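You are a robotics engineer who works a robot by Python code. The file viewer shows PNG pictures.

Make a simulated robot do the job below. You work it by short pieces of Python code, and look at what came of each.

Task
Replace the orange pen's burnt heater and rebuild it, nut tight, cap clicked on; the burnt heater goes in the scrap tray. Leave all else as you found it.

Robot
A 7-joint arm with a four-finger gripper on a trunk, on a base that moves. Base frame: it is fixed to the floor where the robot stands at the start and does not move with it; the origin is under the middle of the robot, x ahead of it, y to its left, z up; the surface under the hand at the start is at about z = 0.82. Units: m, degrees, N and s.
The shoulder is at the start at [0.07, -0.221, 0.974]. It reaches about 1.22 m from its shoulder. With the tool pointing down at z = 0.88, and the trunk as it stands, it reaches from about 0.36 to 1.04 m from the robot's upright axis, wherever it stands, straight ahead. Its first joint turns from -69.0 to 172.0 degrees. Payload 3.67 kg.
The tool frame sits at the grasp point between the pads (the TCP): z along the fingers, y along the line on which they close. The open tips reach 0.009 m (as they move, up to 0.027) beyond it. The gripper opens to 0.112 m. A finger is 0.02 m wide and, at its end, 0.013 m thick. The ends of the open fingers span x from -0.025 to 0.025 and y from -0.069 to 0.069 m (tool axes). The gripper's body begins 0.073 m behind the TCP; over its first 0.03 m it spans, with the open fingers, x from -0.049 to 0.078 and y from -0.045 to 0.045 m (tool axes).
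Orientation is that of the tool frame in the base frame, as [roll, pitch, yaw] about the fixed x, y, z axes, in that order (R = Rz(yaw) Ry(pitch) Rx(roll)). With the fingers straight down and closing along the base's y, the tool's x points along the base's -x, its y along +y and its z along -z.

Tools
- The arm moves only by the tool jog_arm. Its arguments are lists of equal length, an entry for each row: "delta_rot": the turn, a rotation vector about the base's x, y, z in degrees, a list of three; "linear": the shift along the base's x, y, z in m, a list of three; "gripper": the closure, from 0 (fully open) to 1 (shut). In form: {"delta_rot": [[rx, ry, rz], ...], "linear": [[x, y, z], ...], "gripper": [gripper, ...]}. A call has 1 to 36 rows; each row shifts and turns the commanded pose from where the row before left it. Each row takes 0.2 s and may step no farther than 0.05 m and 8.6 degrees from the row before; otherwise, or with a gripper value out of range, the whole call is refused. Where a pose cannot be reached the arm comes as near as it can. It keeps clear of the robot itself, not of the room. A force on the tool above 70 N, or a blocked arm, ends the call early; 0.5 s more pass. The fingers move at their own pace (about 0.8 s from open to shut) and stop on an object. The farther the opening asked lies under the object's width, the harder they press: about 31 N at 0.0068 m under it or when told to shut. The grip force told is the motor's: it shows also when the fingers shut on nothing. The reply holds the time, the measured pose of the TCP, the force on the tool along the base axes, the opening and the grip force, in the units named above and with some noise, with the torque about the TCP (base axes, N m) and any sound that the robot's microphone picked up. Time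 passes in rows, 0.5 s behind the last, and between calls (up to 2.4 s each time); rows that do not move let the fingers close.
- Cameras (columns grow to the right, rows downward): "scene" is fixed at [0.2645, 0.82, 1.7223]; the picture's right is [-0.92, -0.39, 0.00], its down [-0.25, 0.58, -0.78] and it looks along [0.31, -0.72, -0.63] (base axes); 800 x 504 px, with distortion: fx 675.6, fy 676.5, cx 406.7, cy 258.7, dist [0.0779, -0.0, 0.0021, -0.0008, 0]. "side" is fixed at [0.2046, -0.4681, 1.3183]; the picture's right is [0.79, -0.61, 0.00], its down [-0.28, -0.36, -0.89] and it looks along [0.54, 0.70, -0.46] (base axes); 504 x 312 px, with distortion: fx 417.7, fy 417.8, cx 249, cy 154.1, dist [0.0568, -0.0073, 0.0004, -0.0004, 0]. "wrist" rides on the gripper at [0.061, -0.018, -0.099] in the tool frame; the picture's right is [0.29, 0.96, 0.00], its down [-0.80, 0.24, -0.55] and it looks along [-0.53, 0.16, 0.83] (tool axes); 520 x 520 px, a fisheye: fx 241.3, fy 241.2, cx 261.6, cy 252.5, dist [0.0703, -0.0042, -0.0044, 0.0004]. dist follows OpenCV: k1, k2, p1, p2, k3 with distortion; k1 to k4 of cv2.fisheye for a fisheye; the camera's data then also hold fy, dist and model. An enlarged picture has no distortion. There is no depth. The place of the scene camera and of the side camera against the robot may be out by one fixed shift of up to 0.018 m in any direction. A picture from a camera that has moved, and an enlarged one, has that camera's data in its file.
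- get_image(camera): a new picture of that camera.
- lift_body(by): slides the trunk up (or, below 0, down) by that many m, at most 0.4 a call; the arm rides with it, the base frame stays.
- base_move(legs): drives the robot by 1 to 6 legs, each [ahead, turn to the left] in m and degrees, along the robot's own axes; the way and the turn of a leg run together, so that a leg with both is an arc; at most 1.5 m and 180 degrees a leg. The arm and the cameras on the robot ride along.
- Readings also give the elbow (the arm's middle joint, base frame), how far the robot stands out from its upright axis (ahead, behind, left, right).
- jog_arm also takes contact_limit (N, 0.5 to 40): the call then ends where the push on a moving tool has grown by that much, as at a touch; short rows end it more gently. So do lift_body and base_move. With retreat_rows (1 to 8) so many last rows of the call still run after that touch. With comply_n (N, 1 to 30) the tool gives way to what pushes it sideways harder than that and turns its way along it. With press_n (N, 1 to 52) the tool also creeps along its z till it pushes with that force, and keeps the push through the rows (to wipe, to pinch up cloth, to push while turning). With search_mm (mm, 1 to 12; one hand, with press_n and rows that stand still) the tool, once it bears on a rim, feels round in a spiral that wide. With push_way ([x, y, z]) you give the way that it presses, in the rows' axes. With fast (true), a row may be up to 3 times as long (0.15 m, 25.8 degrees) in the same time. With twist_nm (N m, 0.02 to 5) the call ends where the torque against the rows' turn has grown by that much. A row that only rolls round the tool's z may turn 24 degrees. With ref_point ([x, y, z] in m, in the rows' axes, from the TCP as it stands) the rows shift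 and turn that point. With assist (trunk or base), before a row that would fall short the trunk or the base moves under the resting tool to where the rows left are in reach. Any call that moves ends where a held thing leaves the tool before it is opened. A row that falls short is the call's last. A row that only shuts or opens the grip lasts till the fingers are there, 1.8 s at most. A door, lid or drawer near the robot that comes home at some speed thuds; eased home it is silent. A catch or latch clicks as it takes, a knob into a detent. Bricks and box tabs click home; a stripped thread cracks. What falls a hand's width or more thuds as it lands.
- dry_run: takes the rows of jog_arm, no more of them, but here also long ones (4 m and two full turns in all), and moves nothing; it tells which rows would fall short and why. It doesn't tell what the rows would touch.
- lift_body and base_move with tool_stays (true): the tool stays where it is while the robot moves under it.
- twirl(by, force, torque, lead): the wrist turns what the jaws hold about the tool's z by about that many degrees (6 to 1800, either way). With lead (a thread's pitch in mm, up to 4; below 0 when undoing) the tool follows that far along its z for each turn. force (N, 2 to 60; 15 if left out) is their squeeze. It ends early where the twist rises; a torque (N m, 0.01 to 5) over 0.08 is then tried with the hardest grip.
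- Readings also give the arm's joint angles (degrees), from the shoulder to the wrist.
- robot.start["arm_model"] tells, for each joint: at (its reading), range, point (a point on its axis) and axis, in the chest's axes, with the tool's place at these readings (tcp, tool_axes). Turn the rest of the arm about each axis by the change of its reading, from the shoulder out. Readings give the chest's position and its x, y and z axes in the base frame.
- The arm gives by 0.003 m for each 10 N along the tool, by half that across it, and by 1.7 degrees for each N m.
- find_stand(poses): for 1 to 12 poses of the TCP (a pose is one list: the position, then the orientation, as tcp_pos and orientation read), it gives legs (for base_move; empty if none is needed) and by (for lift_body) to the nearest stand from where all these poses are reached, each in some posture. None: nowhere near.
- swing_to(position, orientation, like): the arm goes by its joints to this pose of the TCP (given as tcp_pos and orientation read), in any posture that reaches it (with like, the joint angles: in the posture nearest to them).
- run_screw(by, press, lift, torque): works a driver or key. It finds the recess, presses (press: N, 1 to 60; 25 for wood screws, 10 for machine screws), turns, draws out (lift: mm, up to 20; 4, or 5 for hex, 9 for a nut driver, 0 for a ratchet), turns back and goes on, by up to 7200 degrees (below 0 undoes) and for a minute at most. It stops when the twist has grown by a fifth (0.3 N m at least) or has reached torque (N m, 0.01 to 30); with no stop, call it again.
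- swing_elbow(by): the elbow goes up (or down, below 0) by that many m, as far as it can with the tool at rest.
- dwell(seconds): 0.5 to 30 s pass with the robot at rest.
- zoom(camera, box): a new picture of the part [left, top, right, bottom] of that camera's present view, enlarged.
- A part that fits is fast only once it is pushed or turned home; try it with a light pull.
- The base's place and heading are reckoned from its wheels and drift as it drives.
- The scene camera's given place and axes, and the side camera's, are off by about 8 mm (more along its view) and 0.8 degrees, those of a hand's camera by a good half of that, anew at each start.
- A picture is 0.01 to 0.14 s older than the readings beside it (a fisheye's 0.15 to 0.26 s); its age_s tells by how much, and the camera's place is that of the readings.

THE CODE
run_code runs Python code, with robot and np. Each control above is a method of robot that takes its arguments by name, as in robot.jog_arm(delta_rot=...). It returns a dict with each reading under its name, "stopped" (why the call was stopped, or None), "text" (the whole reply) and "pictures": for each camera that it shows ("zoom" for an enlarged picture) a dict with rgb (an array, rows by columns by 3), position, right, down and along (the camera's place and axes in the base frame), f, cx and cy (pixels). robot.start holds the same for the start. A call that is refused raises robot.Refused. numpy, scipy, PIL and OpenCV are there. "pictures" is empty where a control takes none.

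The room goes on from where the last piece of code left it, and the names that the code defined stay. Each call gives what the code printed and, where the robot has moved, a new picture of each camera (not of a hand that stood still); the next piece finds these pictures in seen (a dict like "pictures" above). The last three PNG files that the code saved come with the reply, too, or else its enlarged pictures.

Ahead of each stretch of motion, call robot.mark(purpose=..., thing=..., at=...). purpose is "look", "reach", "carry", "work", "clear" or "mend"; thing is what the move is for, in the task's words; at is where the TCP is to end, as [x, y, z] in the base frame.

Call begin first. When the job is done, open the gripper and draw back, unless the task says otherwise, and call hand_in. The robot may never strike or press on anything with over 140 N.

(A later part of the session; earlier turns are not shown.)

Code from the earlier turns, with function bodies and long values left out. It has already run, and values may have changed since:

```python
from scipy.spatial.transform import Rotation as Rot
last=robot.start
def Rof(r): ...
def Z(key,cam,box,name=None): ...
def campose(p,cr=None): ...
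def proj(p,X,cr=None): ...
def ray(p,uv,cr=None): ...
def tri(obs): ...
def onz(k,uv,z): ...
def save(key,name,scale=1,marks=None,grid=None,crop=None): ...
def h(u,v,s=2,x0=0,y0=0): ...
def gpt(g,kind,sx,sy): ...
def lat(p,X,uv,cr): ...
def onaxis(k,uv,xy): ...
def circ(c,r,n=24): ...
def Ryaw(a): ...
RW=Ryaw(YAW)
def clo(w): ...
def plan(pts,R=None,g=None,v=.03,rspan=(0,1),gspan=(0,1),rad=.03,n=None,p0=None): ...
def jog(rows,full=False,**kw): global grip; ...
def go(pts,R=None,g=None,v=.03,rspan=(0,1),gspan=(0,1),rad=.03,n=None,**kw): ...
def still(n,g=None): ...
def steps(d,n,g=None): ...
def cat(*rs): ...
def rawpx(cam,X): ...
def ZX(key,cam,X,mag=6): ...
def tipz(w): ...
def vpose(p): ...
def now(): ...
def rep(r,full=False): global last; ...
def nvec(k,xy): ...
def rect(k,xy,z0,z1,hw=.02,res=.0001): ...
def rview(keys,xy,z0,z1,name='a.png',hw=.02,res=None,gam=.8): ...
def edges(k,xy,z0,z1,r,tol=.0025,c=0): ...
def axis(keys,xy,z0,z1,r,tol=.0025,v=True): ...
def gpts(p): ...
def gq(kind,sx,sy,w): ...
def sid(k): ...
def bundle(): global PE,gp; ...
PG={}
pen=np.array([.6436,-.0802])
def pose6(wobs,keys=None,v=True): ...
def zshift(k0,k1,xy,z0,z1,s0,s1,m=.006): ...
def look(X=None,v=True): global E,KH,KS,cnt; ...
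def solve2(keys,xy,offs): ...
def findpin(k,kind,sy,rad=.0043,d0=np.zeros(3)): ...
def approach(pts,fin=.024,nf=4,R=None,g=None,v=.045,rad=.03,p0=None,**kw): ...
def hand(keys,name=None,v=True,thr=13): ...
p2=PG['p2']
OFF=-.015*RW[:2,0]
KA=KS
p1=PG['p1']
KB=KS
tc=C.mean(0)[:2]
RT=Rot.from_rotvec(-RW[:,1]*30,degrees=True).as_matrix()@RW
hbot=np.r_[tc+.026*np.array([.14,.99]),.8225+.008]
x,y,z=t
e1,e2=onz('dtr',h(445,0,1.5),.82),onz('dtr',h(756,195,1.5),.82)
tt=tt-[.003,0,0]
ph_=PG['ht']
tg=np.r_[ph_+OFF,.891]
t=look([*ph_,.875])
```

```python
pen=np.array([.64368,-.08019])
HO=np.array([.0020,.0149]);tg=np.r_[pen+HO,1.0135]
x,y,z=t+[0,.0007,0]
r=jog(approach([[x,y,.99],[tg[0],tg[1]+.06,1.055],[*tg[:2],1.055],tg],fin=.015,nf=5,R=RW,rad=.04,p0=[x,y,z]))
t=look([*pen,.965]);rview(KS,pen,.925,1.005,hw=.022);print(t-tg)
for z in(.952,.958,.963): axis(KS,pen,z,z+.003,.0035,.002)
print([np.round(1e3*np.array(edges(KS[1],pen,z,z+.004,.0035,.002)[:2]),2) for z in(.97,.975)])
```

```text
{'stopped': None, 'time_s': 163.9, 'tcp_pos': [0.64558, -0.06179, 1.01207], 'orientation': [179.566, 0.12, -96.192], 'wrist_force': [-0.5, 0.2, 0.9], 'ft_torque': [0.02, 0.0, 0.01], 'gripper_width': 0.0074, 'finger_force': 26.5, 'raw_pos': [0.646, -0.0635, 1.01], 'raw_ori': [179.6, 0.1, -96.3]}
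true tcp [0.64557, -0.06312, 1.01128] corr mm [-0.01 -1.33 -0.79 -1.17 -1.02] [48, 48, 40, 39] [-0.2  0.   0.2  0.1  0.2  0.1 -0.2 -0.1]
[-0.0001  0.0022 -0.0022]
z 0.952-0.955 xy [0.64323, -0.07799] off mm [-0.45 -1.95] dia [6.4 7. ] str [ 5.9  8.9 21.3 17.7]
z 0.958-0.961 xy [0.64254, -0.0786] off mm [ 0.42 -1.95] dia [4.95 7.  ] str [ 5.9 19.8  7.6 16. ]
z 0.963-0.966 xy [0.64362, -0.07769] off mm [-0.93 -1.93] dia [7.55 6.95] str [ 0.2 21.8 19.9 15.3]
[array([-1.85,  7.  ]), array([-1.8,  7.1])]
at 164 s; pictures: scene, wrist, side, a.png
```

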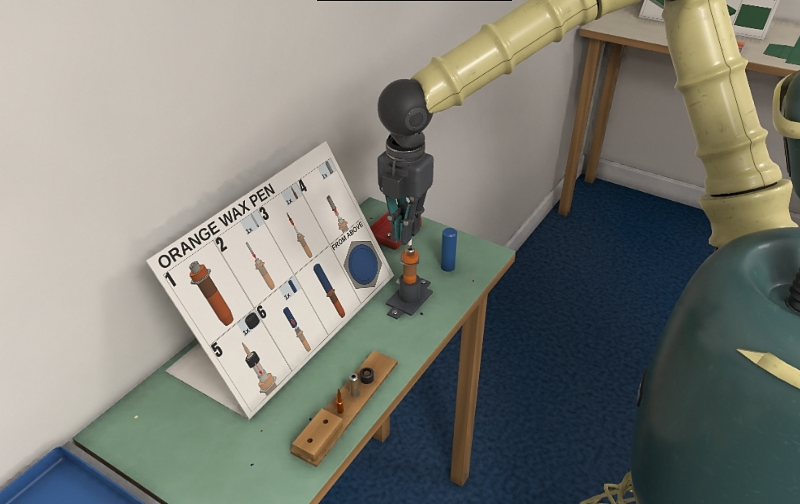

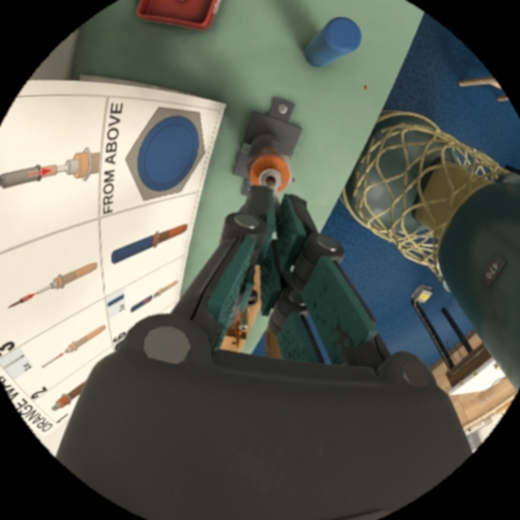

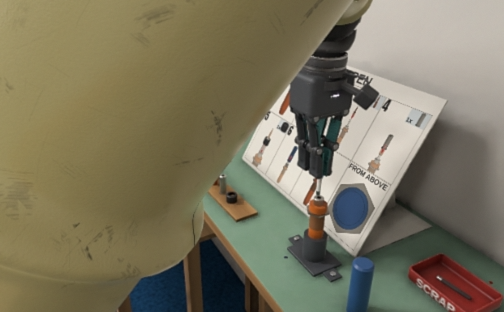

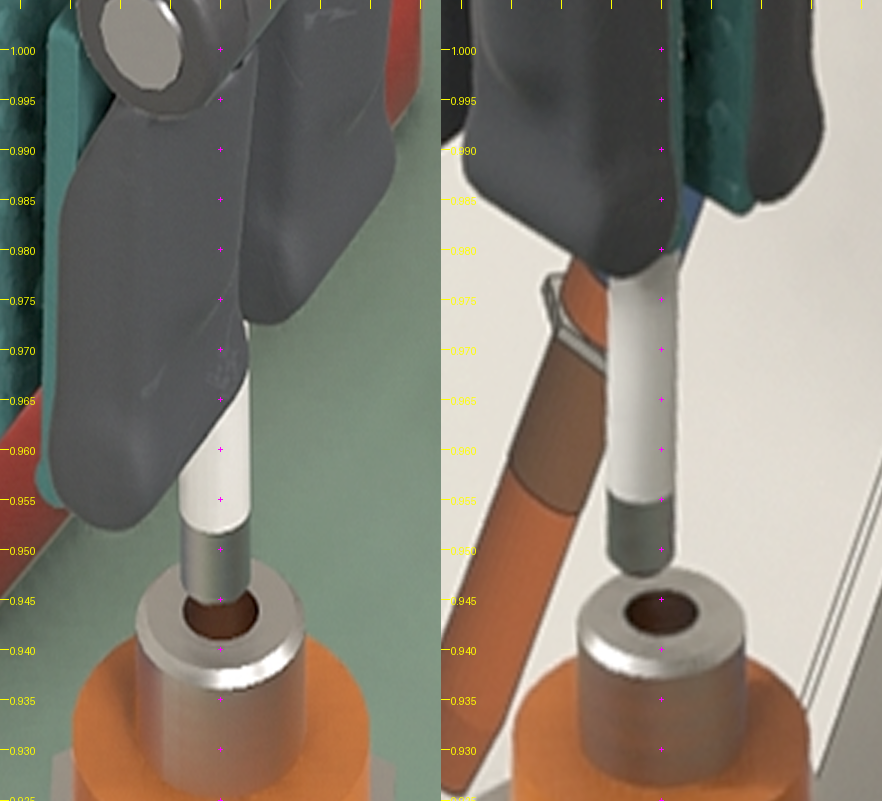

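```python
r=jog(cat(steps([.0004,-.0018,-.0005],1),steps([0,0,-.001],2)))
t=look([*pen,.965]);rview(KS,pen,.925,1.005,hw=.022);print(t-tg)
for z in(.949,.953): axis(KS,pen,z,z+.003,.0035,.0015)
```

```text
{'stopped': None, 'time_s': 164.8, 'tcp_pos': [0.64639, -0.06527, 1.00914], 'orientation': [179.582, 0.194, -96.172], 'wrist_force': [0.2, 0.2, 0.1], 'ft_torque': [0.03, 0.0, -0.02], 'gripper_width': 0.0074, 'finger_force': 26.3, 'raw_pos': [0.6474, -0.065, 1.0085], 'raw_ori': [179.6, 0.1, -96.3]}
true tcp [0.64647, -0.06554, 1.01016] corr mm [ 0.08 -0.27  1.02 -1.21 -1.04] [47, 50, 39, 39] [-0.2  0.1  0.2  0.2  0.2 -0.  -0.2 -0.1]
[ 0.0008 -0.0002 -0.0033]
z 0.949-0.952 xy [0.64418, -0.08028] off mm [-0.43  0.4 ] dia [6.95 6.9 ] str [ 6.3  6.9 19.1 22.7]
z 0.953-0.956 xy [0.64424, -0.0803] off mm [-0.48  0.45] dia [6.65 7.  ] str [ 5.5  9.8 11.2 18.2]
at 165 s; pictures: scene, wrist, side, a.png
```

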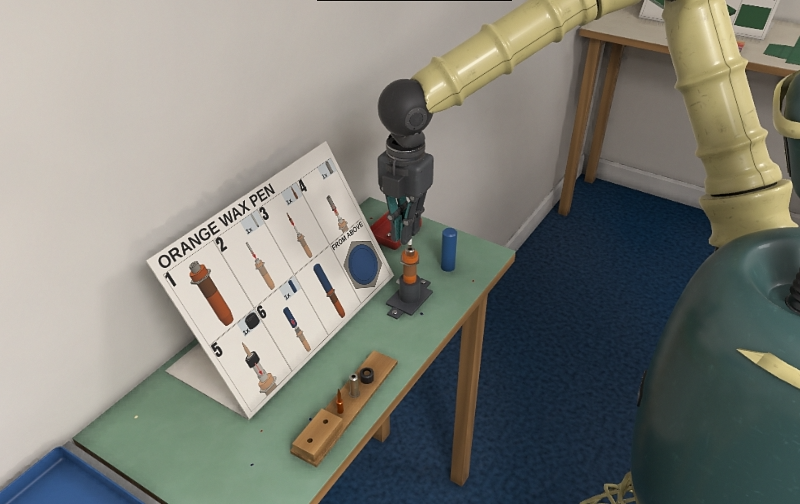

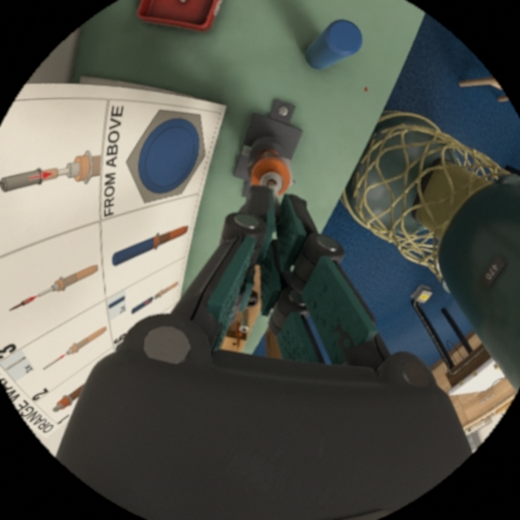

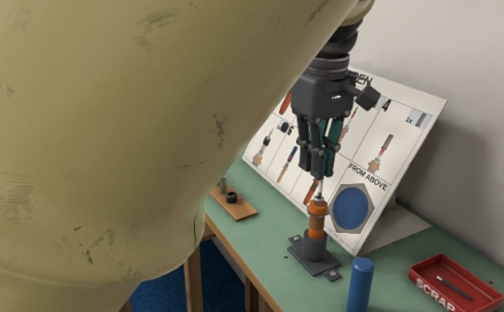

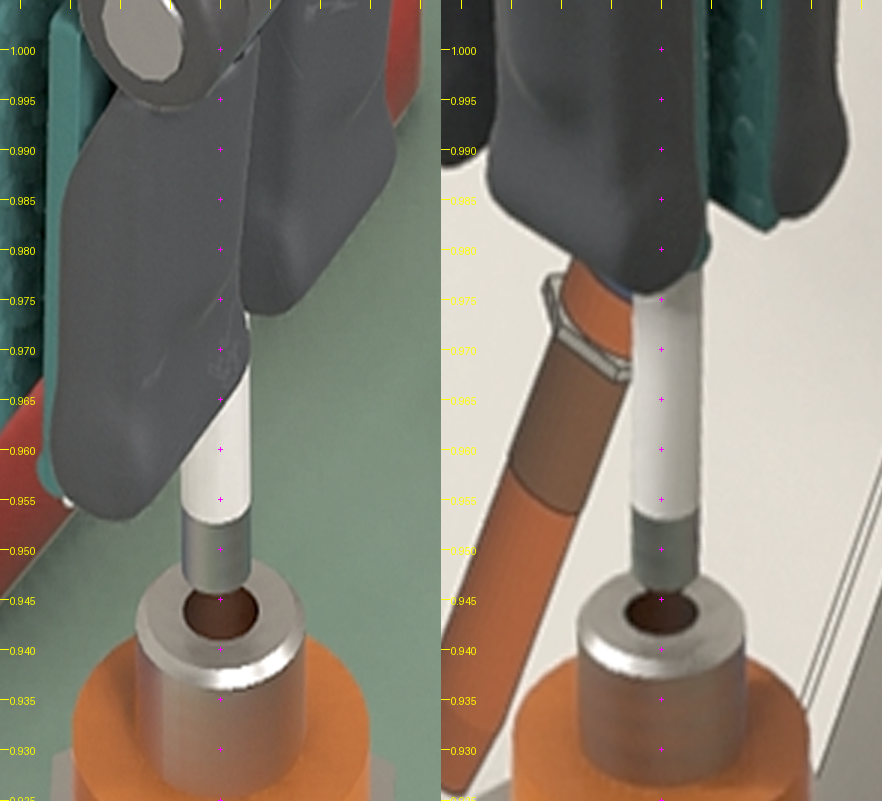

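```python
r=jog(cat(steps([-.0004,.0001,-.001],1),steps([0,0,-.006],4),steps([0,0,-.012],4),steps([0,0,-.007],4)),contact_limit=4)
t=look([*pen,.955]);rview(KS,pen,.92,1.0,hw=.022);print(t-tg)
```

```text
{'stopped': "stopped in row 13: the force on the tool changed by as much as was asked; the commanded pose now lies on the row's line, as far along as the tool got", 'time_s': 168.1, 'tcp_pos': [0.6442, -0.06434, 0.98667], 'orientation': [179.682, 0.157, -96.21], 'wrist_force': [0.2, -0.7, 2.1], 'ft_torque': [-0.02, -0.01, -0.02], 'gripper_width': 0.0074, 'finger_force': 26.4, 'stopped in row 13': "the force on the tool changed by as much as was asked; the commanded pose now lies on the row's line, as far along as the tool got", 'raw_pos': [0.6455, -0.0651, 0.9861], 'raw_ori': [179.7, 0.1, -96.2]}
true tcp [0.64523, -0.06536, 0.98696] corr mm [ 1.03 -1.02  0.29 -1.1  -1.  ] [47, 48, 36, 35] [-0.2  0.   0.2 -0.   0.2  0.1 -0.2 -0.1]
[-0.0004 -0.0001 -0.0265]
at 168 s; pictures: scene, wrist, side, a.png
```

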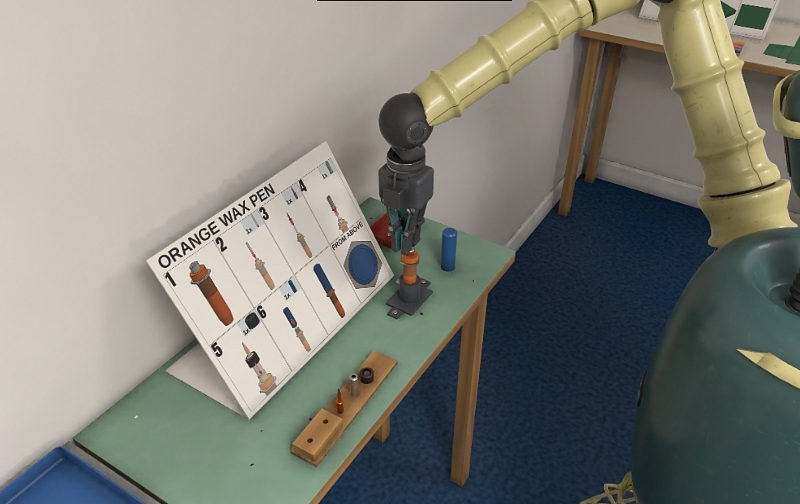

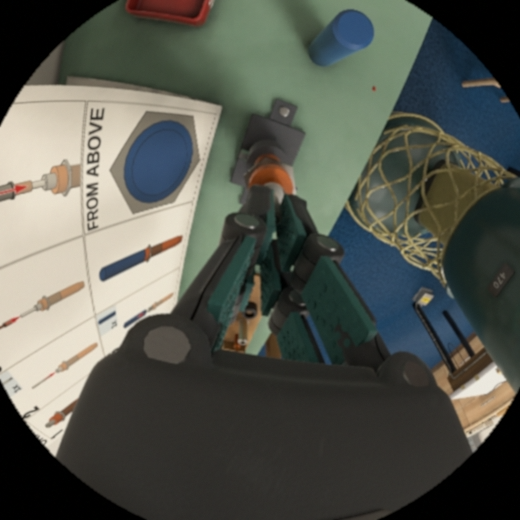

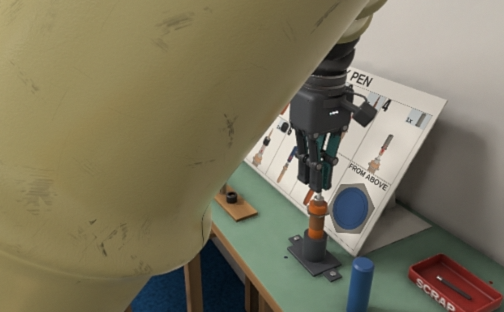

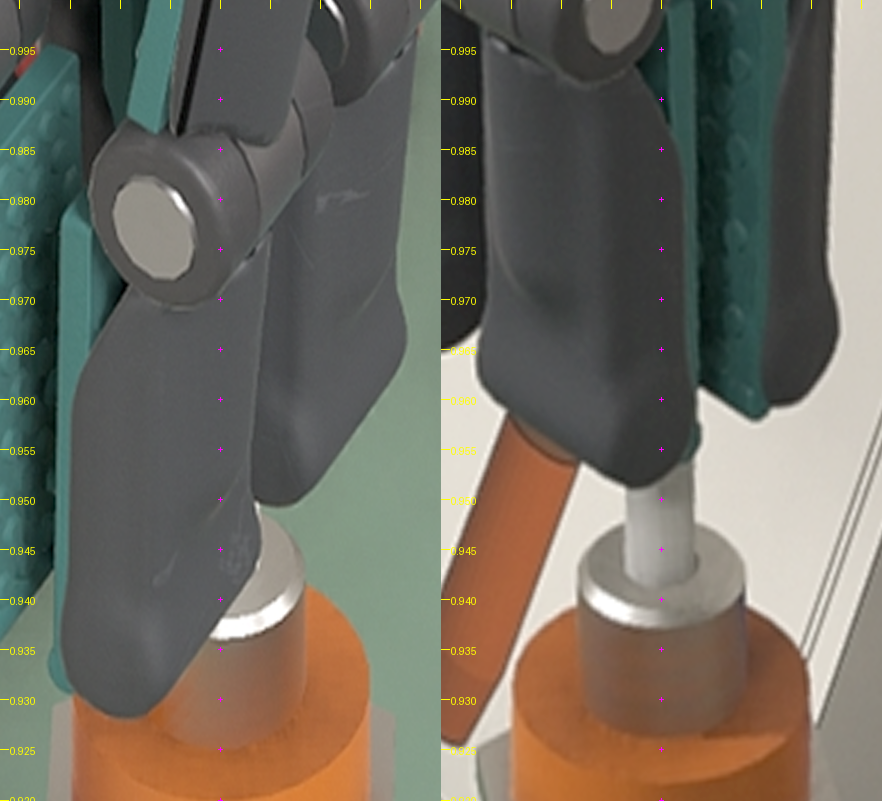

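```python
robot.mark(purpose='clear',thing='new heater',at=t.tolist())
jog(still(1,clo(.02)))
tp=axis(['stp','dtp'],p1,.858,.866,.003,.001)
tg=np.r_[tp+OFF,.880]
robot.mark(purpose='reach',thing='tip',at=tg.tolist())
x,y,z=t
r=jog(approach([[x,y,1.045],[tg[0],tg[1]-.04,.99],[*tg[:2],.95],tg],fin=.018,nf=4,rad=.03,p0=t))
t=look([*p1,.86]);rview(KS,p1,.82,.90,hw=.025);print(t-tg,r['elbow'])
ZX('dnh','side',[*pen,.965],4.5);rview([KB[1],'dnh'],pen,.925,.995,'b.png')
```

```text
{'stopped': None, 'time_s': 168.7, 'tcp_pos': [0.64378, -0.06384, 0.98647], 'orientation': [179.665, 0.155, -96.215], 'wrist_force': [0.2, 0.5, -0.7], 'mean force': [0.41, 0.08, 0.37], 'ft_torque': [0.0, 0.02, 0.0], 'gripper_width': 0.0199, 'finger_force': 0.1, 'raw_pos': [0.6452, -0.0646, 0.9858], 'raw_ori': [179.7, 0.1, -96.1]}
z 0.858-0.866 xy [0.63545, 0.21797] off mm [-0.4   0.15] dia [5.9 5.8] str [7.2 5.7 8.6 6. ]
{'stopped': None, 'time_s': 172.2, 'tcp_pos': [0.6378, 0.23356, 0.87979], 'orientation': [179.61, 0.148, -96.233], 'wrist_force': [-0.7, 0.4, -0.4], 'ft_torque': [-0.01, -0.04, 0.02], 'gripper_width': 0.0199, 'finger_force': 0.0, 'raw_pos': [0.6385, 0.2327, 0.8797], 'raw_ori': [179.7, 0.1, -96.2]}
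true tcp [0.63744, 0.23256, 0.88108] corr mm [-0.36 -1.    1.29  0.36  0.6 ] [23, 21, 44, 36] [ 0.1 -0.3 -0.1 -0.3 -0.1  0.2  0.1 -0. ]
[ 0.0003 -0.0003  0.0011] [0.4204, -0.1182, 1.3443]
at 172 s; pictures: scene, wrist, side, a.png, b.png
```

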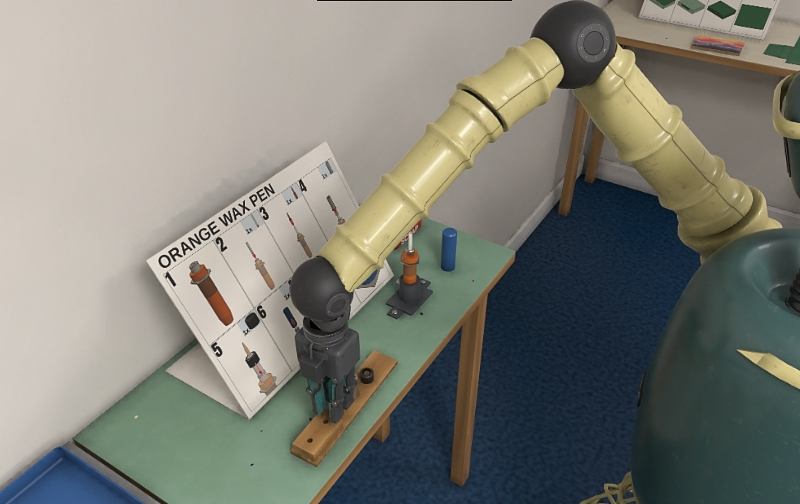

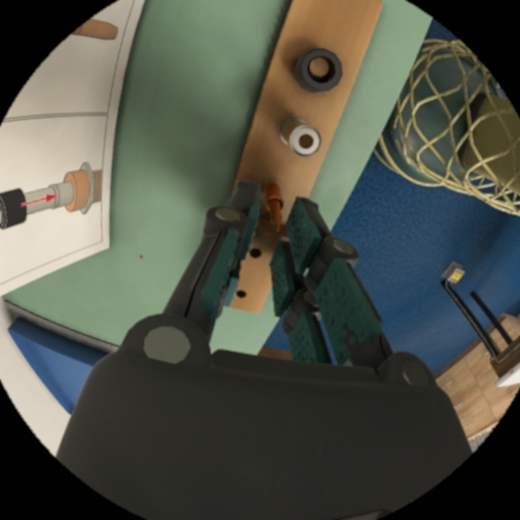

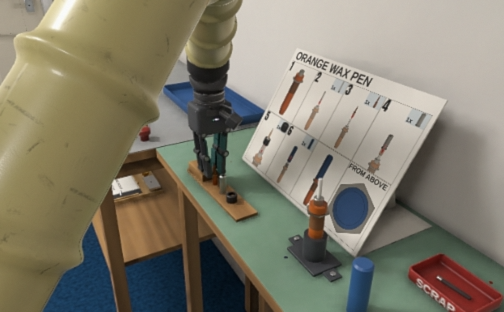

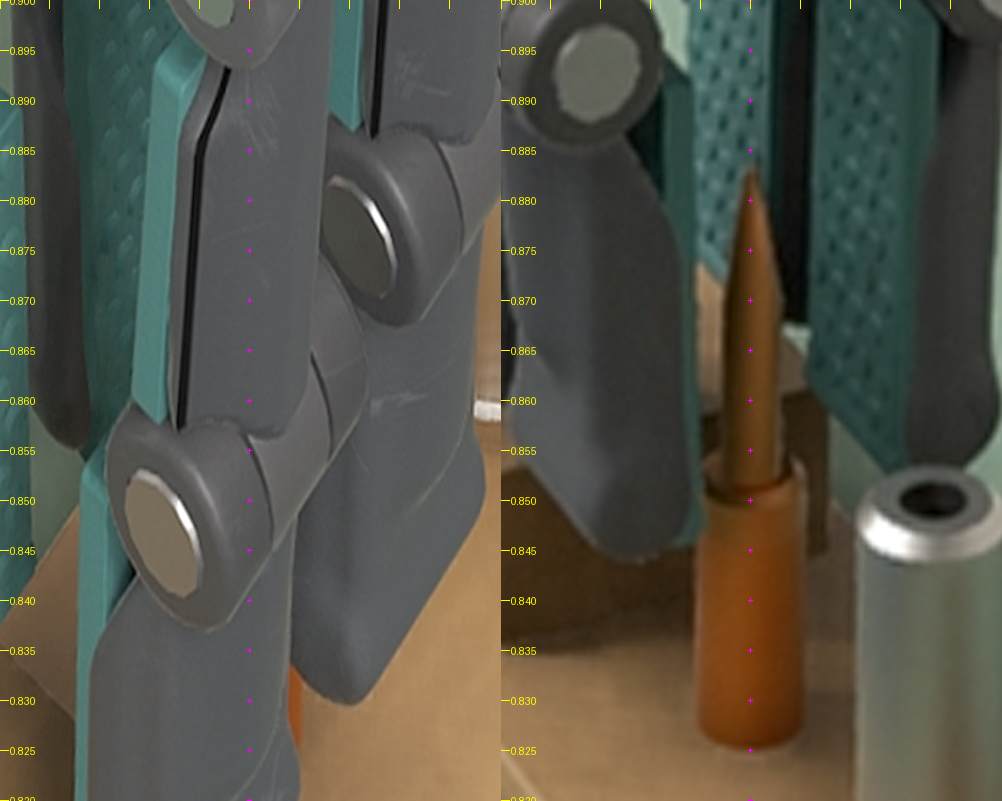

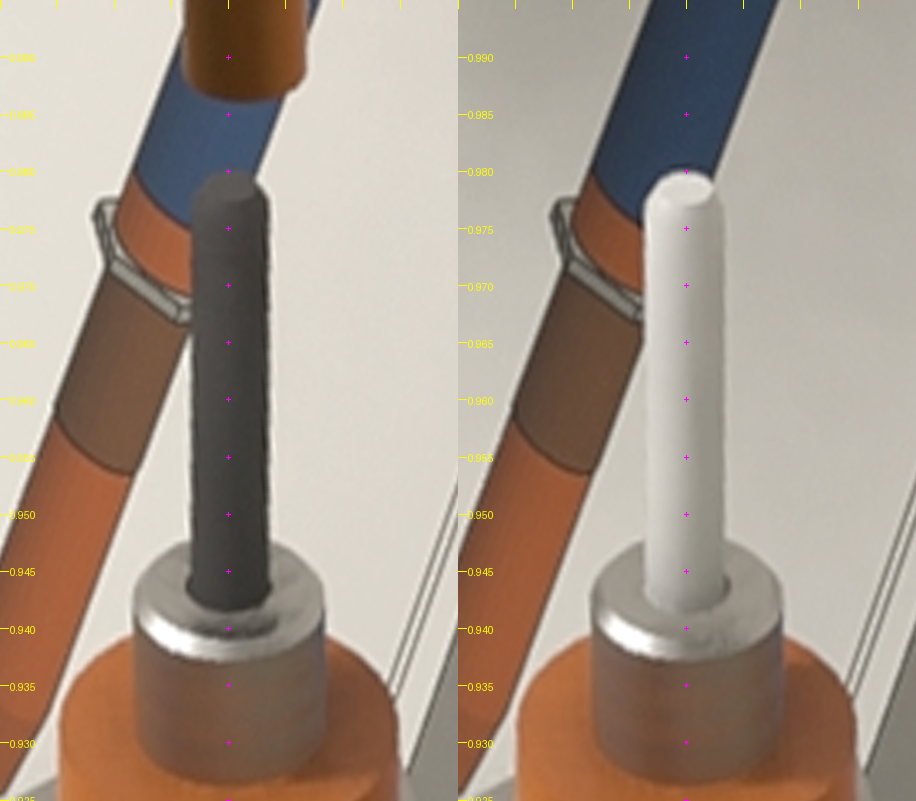

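```python
def rotrow(frac=1.): return (Rot.from_matrix(RW@Rof(last).T).as_rotvec(degrees=True)*frac).tolist()
a=steps([-.0003,0,-.0007],1,clo(.013));a['delta_rot']=[rotrow(.7)]
r=jog(cat(a,still(1,clo(.009)),still(1,clo(.002))))
t=look([*p1,.85]);tipgrip2=t.copy();print(t-tg)
robot.mark(purpose='carry',thing='tip',at=[*(pen+OFF),1.011])
r=jog(cat(steps([0,0,.002],1),steps([0,0,.016],4)),contact_limit=8)
assert r['stopped'] is None
TO=t[:2]-tp;tg=np.r_[pen+TO,1.039]
x,y,z=t+[0,0,.018]
r=jog(approach([[x,y,.985],[tg[0],tg[1]+.06,1.075],[*tg[:2],1.075],tg],fin=.015,nf=5,rad=.04,p0=[x,y,z]))
t=look([*pen,.985]);rview(KS,pen,.945,1.025,hw=.022);print(t-tg,r['elbow'])
hx=axis(KS,pen,.968,.974,.0035,.0015)
axis(KS,pen,.986,.989,.0053,.0025)
```

```text
{'stopped': None, 'time_s': 173.2, 'tcp_pos': [0.6368, 0.23215, 0.87978], 'orientation': [-179.644, -0.009, -96.734], 'wrist_force': [-1.0, -0.5, 0.2], 'mean force': [-0.17, 0.27, 0.01], 'ft_torque': [0.0, -0.03, 0.02], 'gripper_width': 0.0061, 'finger_force': 29.9, 'raw_pos': [0.6386, 0.2322, 0.88], 'raw_ori': [-179.7, 0.0, -96.7]}
true tcp [0.63738, 0.23155, 0.88018] corr mm [ 0.58 -0.6   0.4  -0.9  -0.79] [23, 22, 46, 35] [-0.2 -0.3  0.2 -0.2  0.1  0.4 -0.1 -0.3]
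[ 0.0003 -0.0013  0.0002]
{'stopped': None, 'time_s': 174.7, 'tcp_pos': [0.63609, 0.23323, 0.89597], 'orientation': [-179.652, -0.023, -96.74], 'wrist_force': [0.1, 0.4, -0.6], 'ft_torque': [0.0, -0.05, -0.01], 'gripper_width': 0.0061, 'finger_force': 30.2, 'raw_pos': [0.6374, 0.2319, 0.8969], 'raw_ori': [-179.7, -0.1, -96.7]}
{'stopped': None, 'time_s': 178.4, 'tcp_pos': [0.64587, -0.06508, 1.0397], 'orientation': [-179.848, -0.046, -96.671], 'wrist_force': [-0.1, 1.0, -0.4], 'ft_torque': [-0.04, 0.02, 0.03], 'gripper_width': 0.0061, 'finger_force': 29.7, 'raw_pos': [0.6445, -0.0641, 1.0384], 'raw_ori': [-179.9, -0.1, -96.7]}
true tcp [0.64484, -0.06447, 1.03896] corr mm [-1.03  0.61 -0.74 -0.96 -0.8 ] [49, 50, 43, 44] [-0.2  0.1  0.2  0.1  0.1  0.1 -0.1 -0.1]
[-0.0008  0.0021 -0.    ] [0.3171, -0.382, 1.4079]
z 0.968-0.974 xy [0.6433, -0.08032] off mm [ 0.4  -0.15] dia [7.2 7. ] str [22.4 24.9 19.3 13.6]
z 0.986-0.989 xy [0.64254, -0.08019] off mm [ 1.05 -0.75] dia [ 9.1 12.1] str [ 2.1 25.8 21.1 12.9]
at 178 s; pictures: scene, wrist, side, a.png
```

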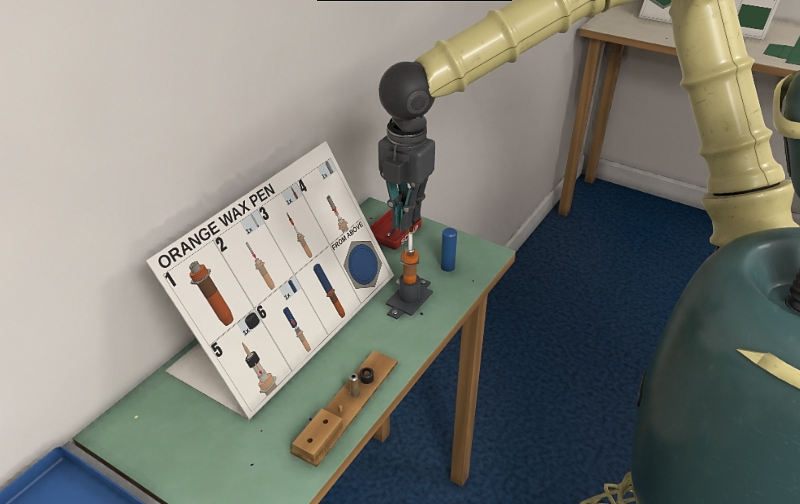

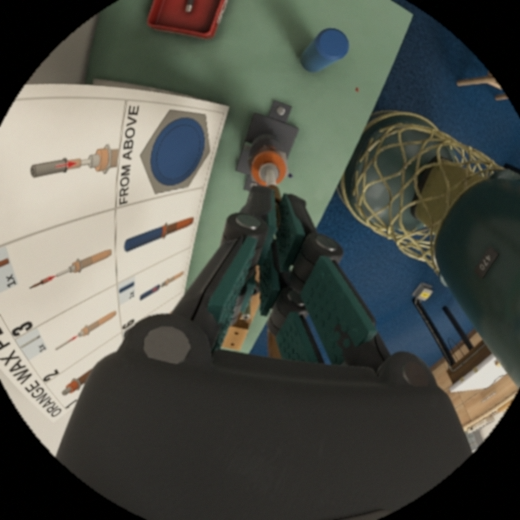

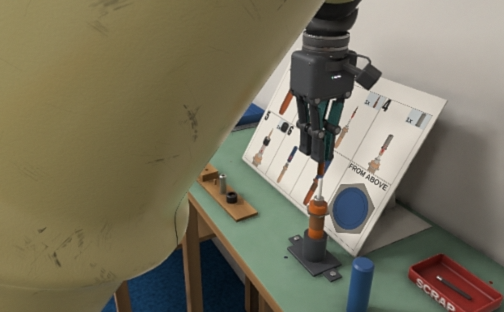

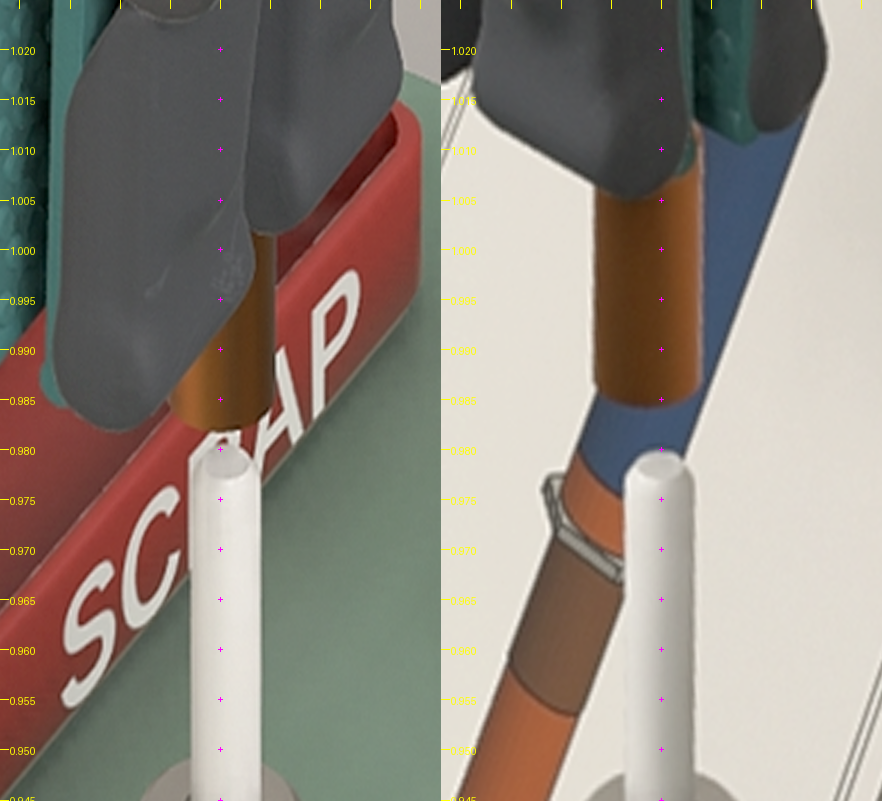

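```python
r=jog(cat(steps([.0002,-.0009,-.002],1),steps([0,0,-.003],2)))
t=look([*pen,.985]);rview(KS,pen,.945,1.025,hw=.022);print(t-tg)
```

```text
{'stopped': None, 'time_s': 179.3, 'tcp_pos': [0.64662, -0.06577, 1.03187], 'orientation': [-179.845, 0.019, -96.693], 'wrist_force': [0.4, 0.3, -0.5], 'ft_torque': [0.01, -0.01, 0.0], 'gripper_width': 0.0061, 'finger_force': 30.0, 'raw_pos': [0.6455, -0.0656, 1.032], 'raw_ori': [-179.9, 0.0, -96.7]}
true tcp [0.64577, -0.06576, 1.03274] corr mm [-0.85  0.01  0.87 -0.94 -0.85] [49, 49, 42, 41] [-0.2  0.2  0.1  0.2  0.1  0.  -0.2 -0.2]
[ 0.0002  0.0008 -0.0063]
at 179 s; pictures: scene, wrist, side, a.png
```

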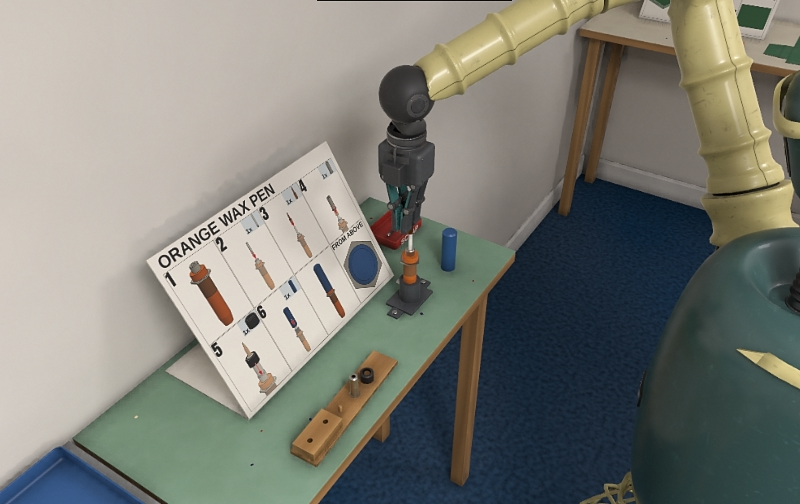

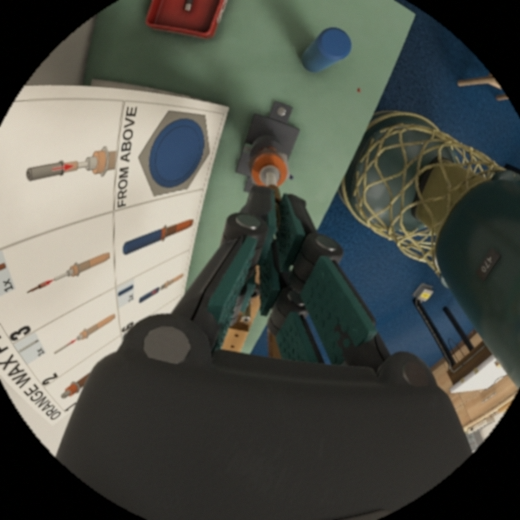

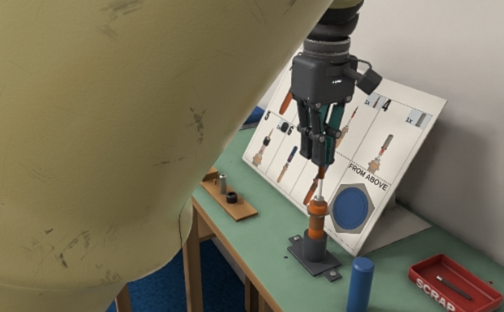

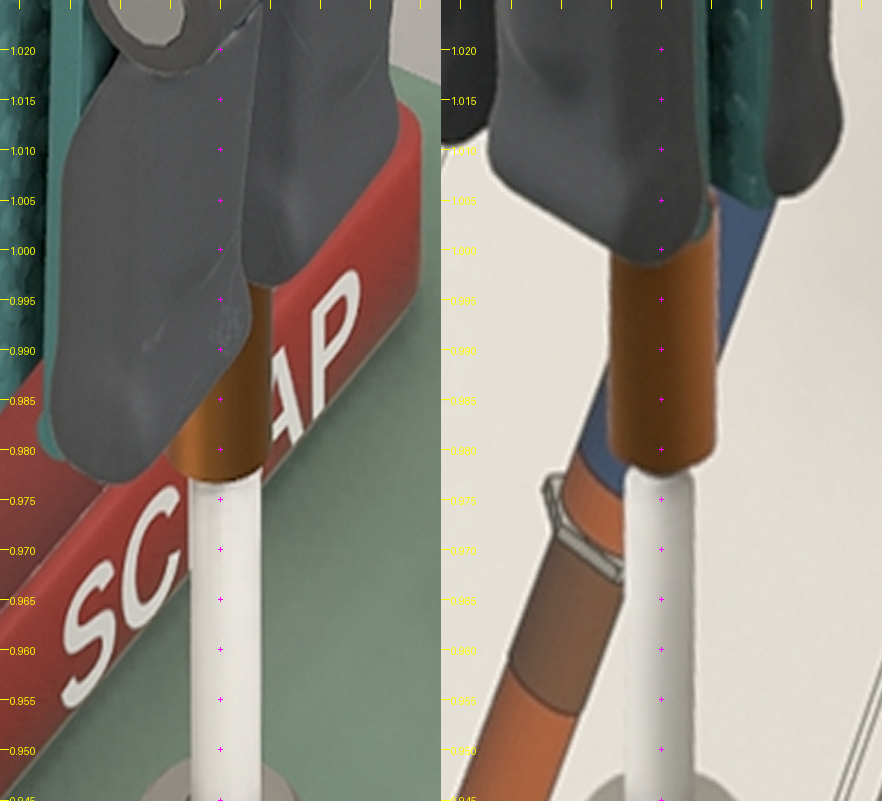

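```python
r=jog(cat(steps([-.0003,0,-.001],1),steps([0,0,-.0045],3),steps([0,0,-.012],4),steps([0,0,-.0075],5)),contact_limit=4)
t=look([*pen,.975]);rview([KA[0],KS[0],KA[1],KS[1]],pen,.93,1.0,hw=.012);print(t-tg)
```

```text
{'stopped': "stopped in row 13: the force on the tool changed by as much as was asked; the commanded pose now lies on the row's line, as far along as the tool got", 'time_s': 182.6, 'tcp_pos': [0.64612, -0.06575, 1.00977], 'orientation': [-179.969, -0.115, -96.826], 'wrist_force': [0.1, 0.1, 1.5], 'ft_torque': [-0.01, 0.01, -0.05], 'gripper_width': 0.0061, 'finger_force': 30.0, 'stopped in row 13': "the force on the tool changed by as much as was asked; the commanded pose now lies on the row's line, as far along as the tool got", 'raw_pos': [0.6459, -0.0645, 1.0099], 'raw_ori': [-179.9, -0.1, -96.7]}
true tcp [0.64666, -0.06529, 1.01084] corr mm [ 0.54  0.46  1.07 -0.96 -0.89] [49, 49, 41, 40] [-0.2  0.1  0.2  0.2  0.2 -0.2 -0.2  0. ]
[ 0.001   0.0013 -0.0282]
at 183 s; pictures: scene, wrist, side, a.png
```

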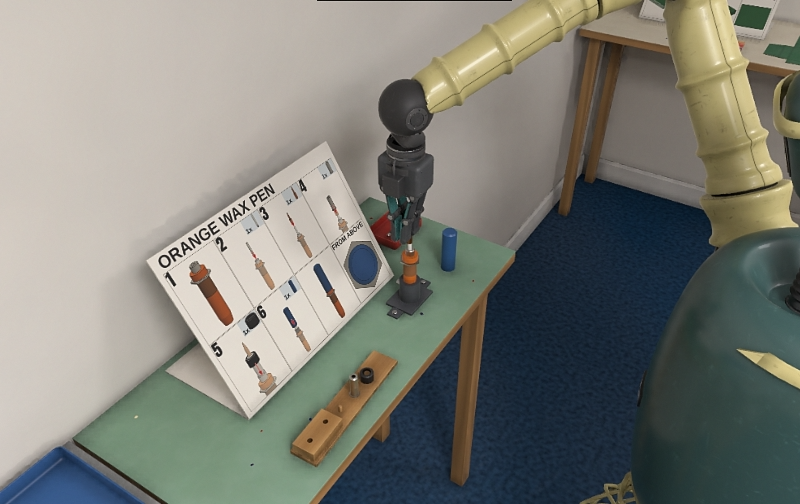

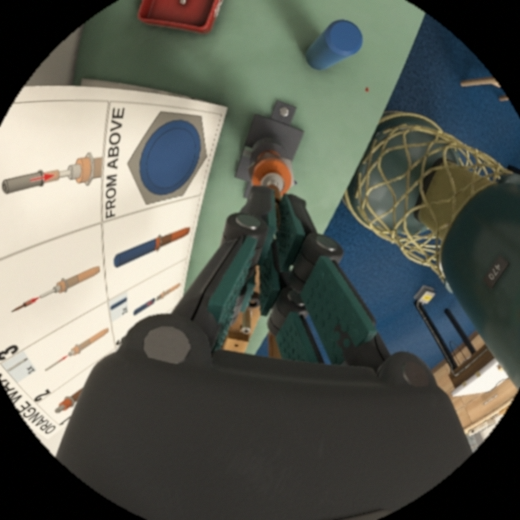

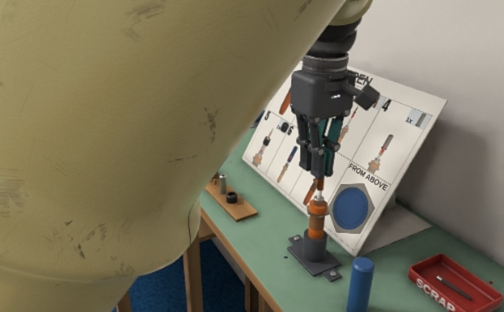

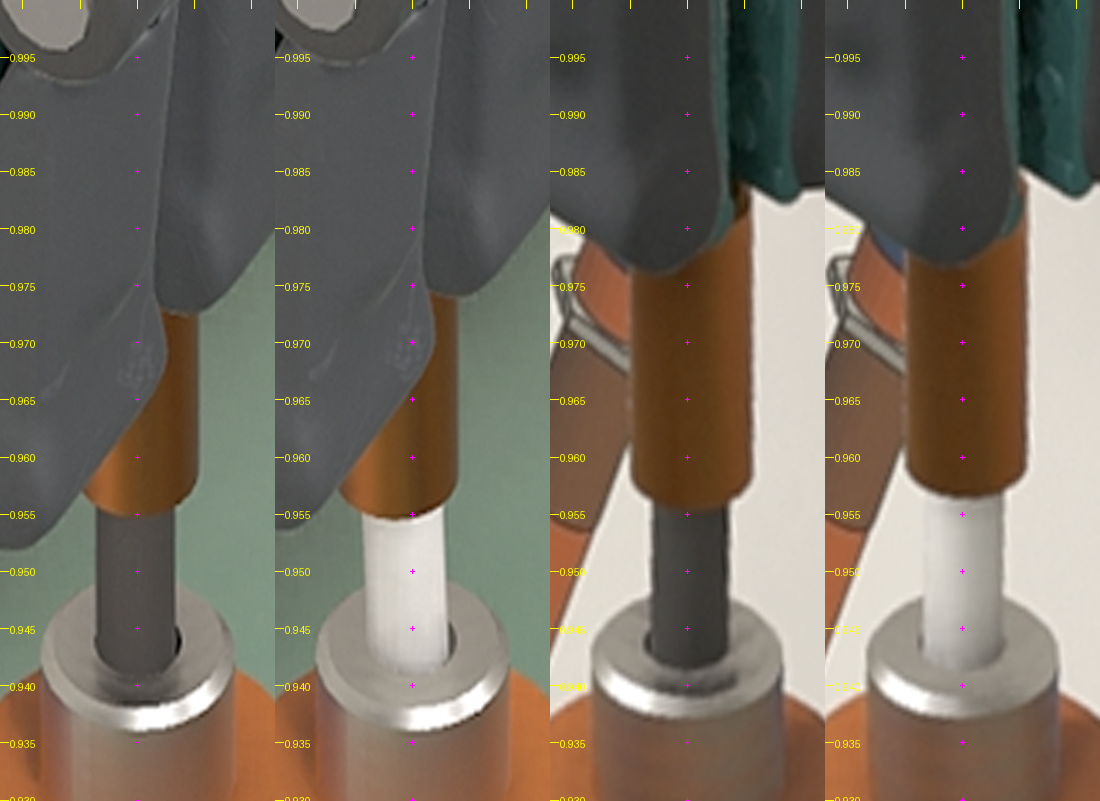

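```python
robot.mark(purpose='clear',thing='tip',at=t.tolist())
jog(cat(steps([-.0008,-.0004,0],1),still(1,clo(.024))))
t=look()
sp=axis(['ssl','dsl'],p2,.85,.858,.0073,.0015)
tg=np.r_[sp,.8805]
robot.mark(purpose='reach',thing='sleeve',at=tg.tolist())
x,y,z=t
r=jog(approach([[x,y,1.07],[tg[0],tg[1]-.03,1.0],[*tg[:2],.95],tg],fin=.018,nf=4,rad=.025,g=clo(.028),gspan=(.3,.7),p0=t))
t=look([*p2,.86]);rview(KS,p2,.82,.90,hw=.025);print(t-tg,r['elbow'])
ZX('dnt','side',[*pen,.975],4.5);rview(['d24p','dnt'],pen,.93,1.02,'b.png')
```

```text
{'stopped': None, 'time_s': 183.2, 'tcp_pos': [0.64496, -0.06545, 1.01073], 'orientation': [-179.877, -0.031, -96.704], 'wrist_force': [0.2, -0.8, 0.8], 'ft_torque': [-0.05, -0.02, 0.01], 'gripper_width': 0.0239, 'finger_force': 0.0, 'raw_pos': [0.6452, -0.0653, 1.0099], 'raw_ori': [-179.9, -0.1, -96.7]}
true tcp [0.64473, -0.06546, 1.01047] corr mm [-0.23 -0.01 -0.26  0.47  0.54] [49, 48, 41, 39] [ 0.1 -0.  -0.1  0.  -0.1  0.2  0.1 -0.2]
z 0.850-0.858 xy [0.63079, 0.1781] off mm [0.15 0.15] dia [13.4 14.2] str [4.2 1.1 1.7 1.8]
{'stopped': None, 'time_s': 186.3, 'tcp_pos': [0.63086, 0.17692, 0.8796], 'orientation': [-179.969, 0.012, -96.566], 'wrist_force': [0.3, 0.5, -0.3], 'ft_torque': [0.01, -0.03, 0.02], 'gripper_width': 0.0266, 'finger_force': 0.0, 'raw_pos': [0.6313, 0.1773, 0.8794], 'raw_ori': [180.0, 0.0, -96.5]}
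true tcp [0.63042, 0.17597, 0.88011] corr mm [-0.44 -0.95  0.51  0.83  0.86] [22, 19, 48, 31] [ 0.2 -0.2 -0.1 -0.2 -0.2  0.4  0.2 -0.3]
[-0.0004 -0.0021 -0.0004] [0.4093, -0.1598, 1.3644]
at 186 s; pictures: scene, wrist, side, a.png, b.png
```

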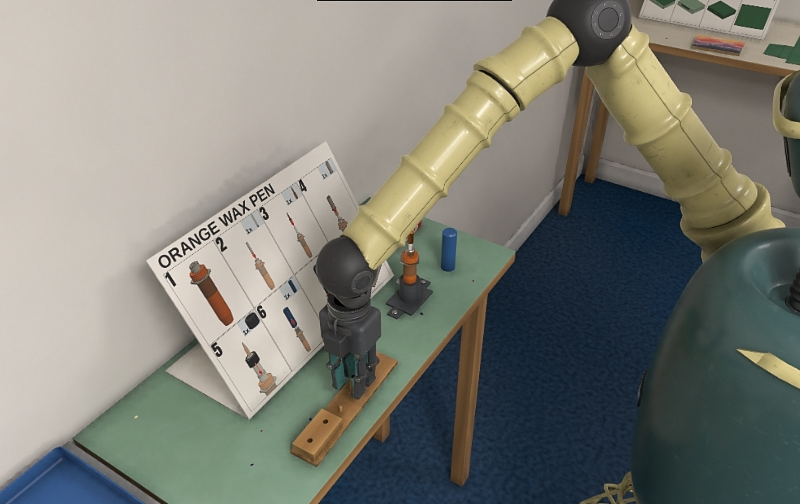

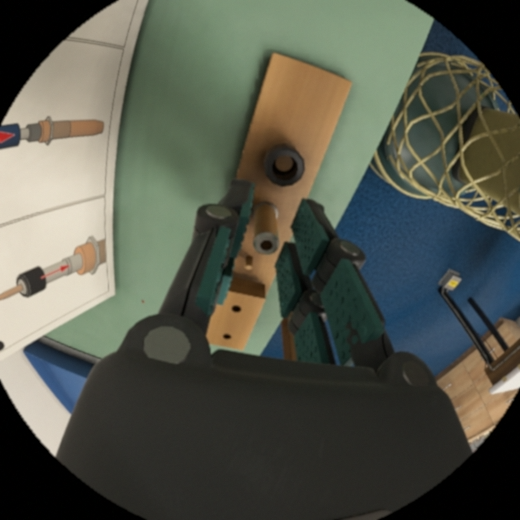

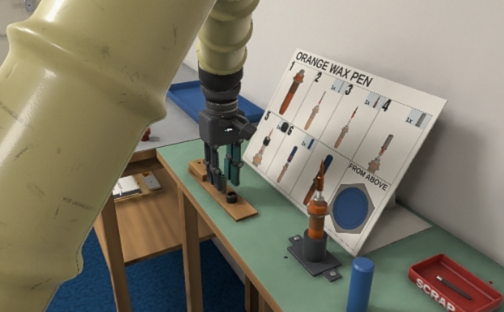

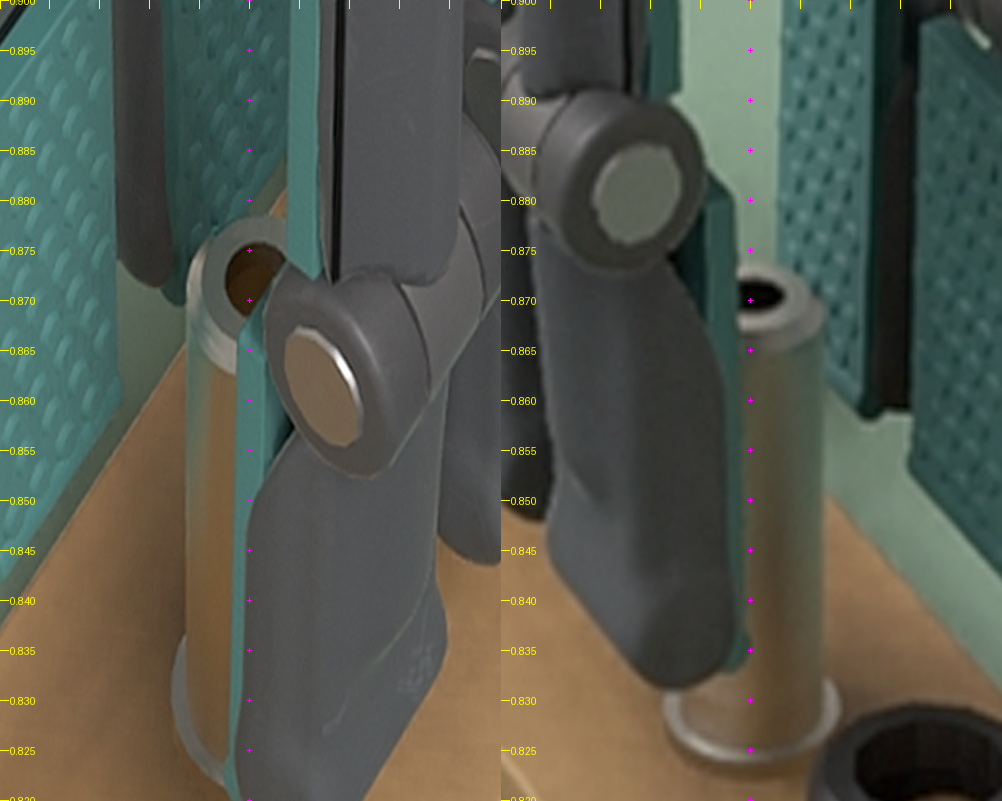

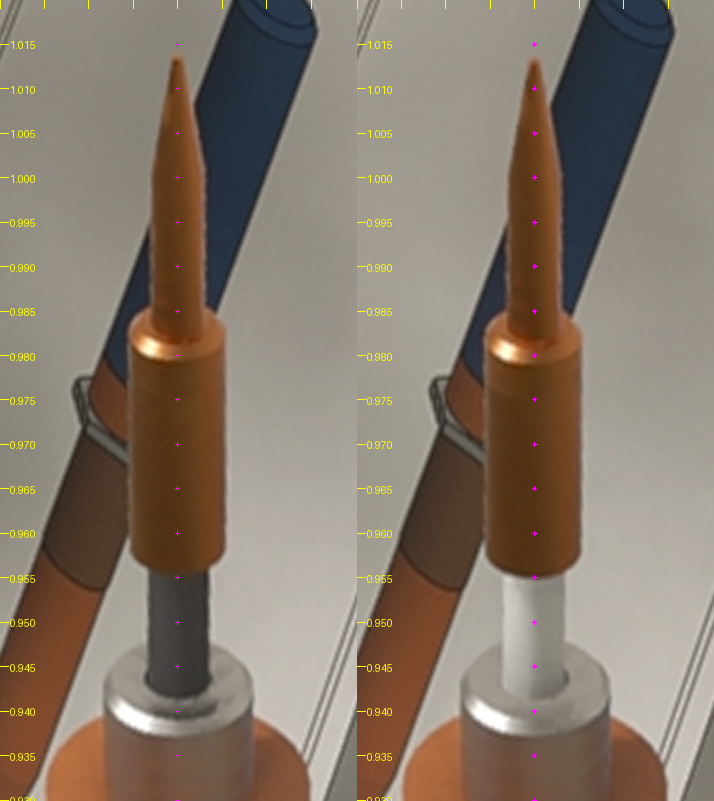

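```python
tg=np.array([.6304,.1776,.8805])
r=jog(cat(steps([0,.0013,.0003],1,clo(.021)),still(1,clo(.016))))
t=look();d=tg-t;print(d)
d[2]=0
r=jog(cat(steps(d*.7 if np.linalg.norm(d)>.0005 else [0,0,0],1,clo(.0125)),still(1,clo(.0075))))
t=look([*p2,.86]);rview(KS,p2,.815,.895,hw=.025);slgrip2=t.copy()
ZX('w14','wrist',[*p2,.865],5);save('w14','b.png',1.5)
```

```text
{'stopped': None, 'time_s': 187.1, 'tcp_pos': [0.63139, 0.17931, 0.8805], 'orientation': [179.977, -0.004, -96.584], 'wrist_force': [-0.2, 0.4, -0.4], 'ft_torque': [0.0, -0.01, 0.0], 'gripper_width': 0.0159, 'finger_force': 0.0, 'raw_pos': [0.6317, 0.1789, 0.8807], 'raw_ori': [180.0, 0.0, -96.5]}
true tcp [0.63098, 0.17801, 0.88089] corr mm [-0.41 -1.3   0.39  0.47  0.57] [22, 19, 42, 29] [ 0.1 -0.2 -0.1 -0.1 -0.1  0.2  0.1 -0.2]
[-0.0006 -0.0004 -0.0004]
{'stopped': None, 'time_s': 187.8, 'tcp_pos': [0.63199, 0.17829, 0.88058], 'orientation': [179.863, 0.034, -96.573], 'wrist_force': [-0.6, 0.3, 0.0], 'ft_torque': [-0.01, -0.01, -0.01], 'gripper_width': 0.0089, 'finger_force': 18.5, 'raw_pos': [0.6307, 0.1772, 0.88], 'raw_ori': [180.0, 0.0, -96.5]}
true tcp [0.63168, 0.17706, 0.88047] corr mm [-0.31 -1.23 -0.11 -0.02 -0.06] [22, 20, 41, 33] [-0.  -0.1  0.  -0.1  0.   0.  -0.   0. ]
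at 188 s; pictures: scene, wrist, side, a.png, b.png
```

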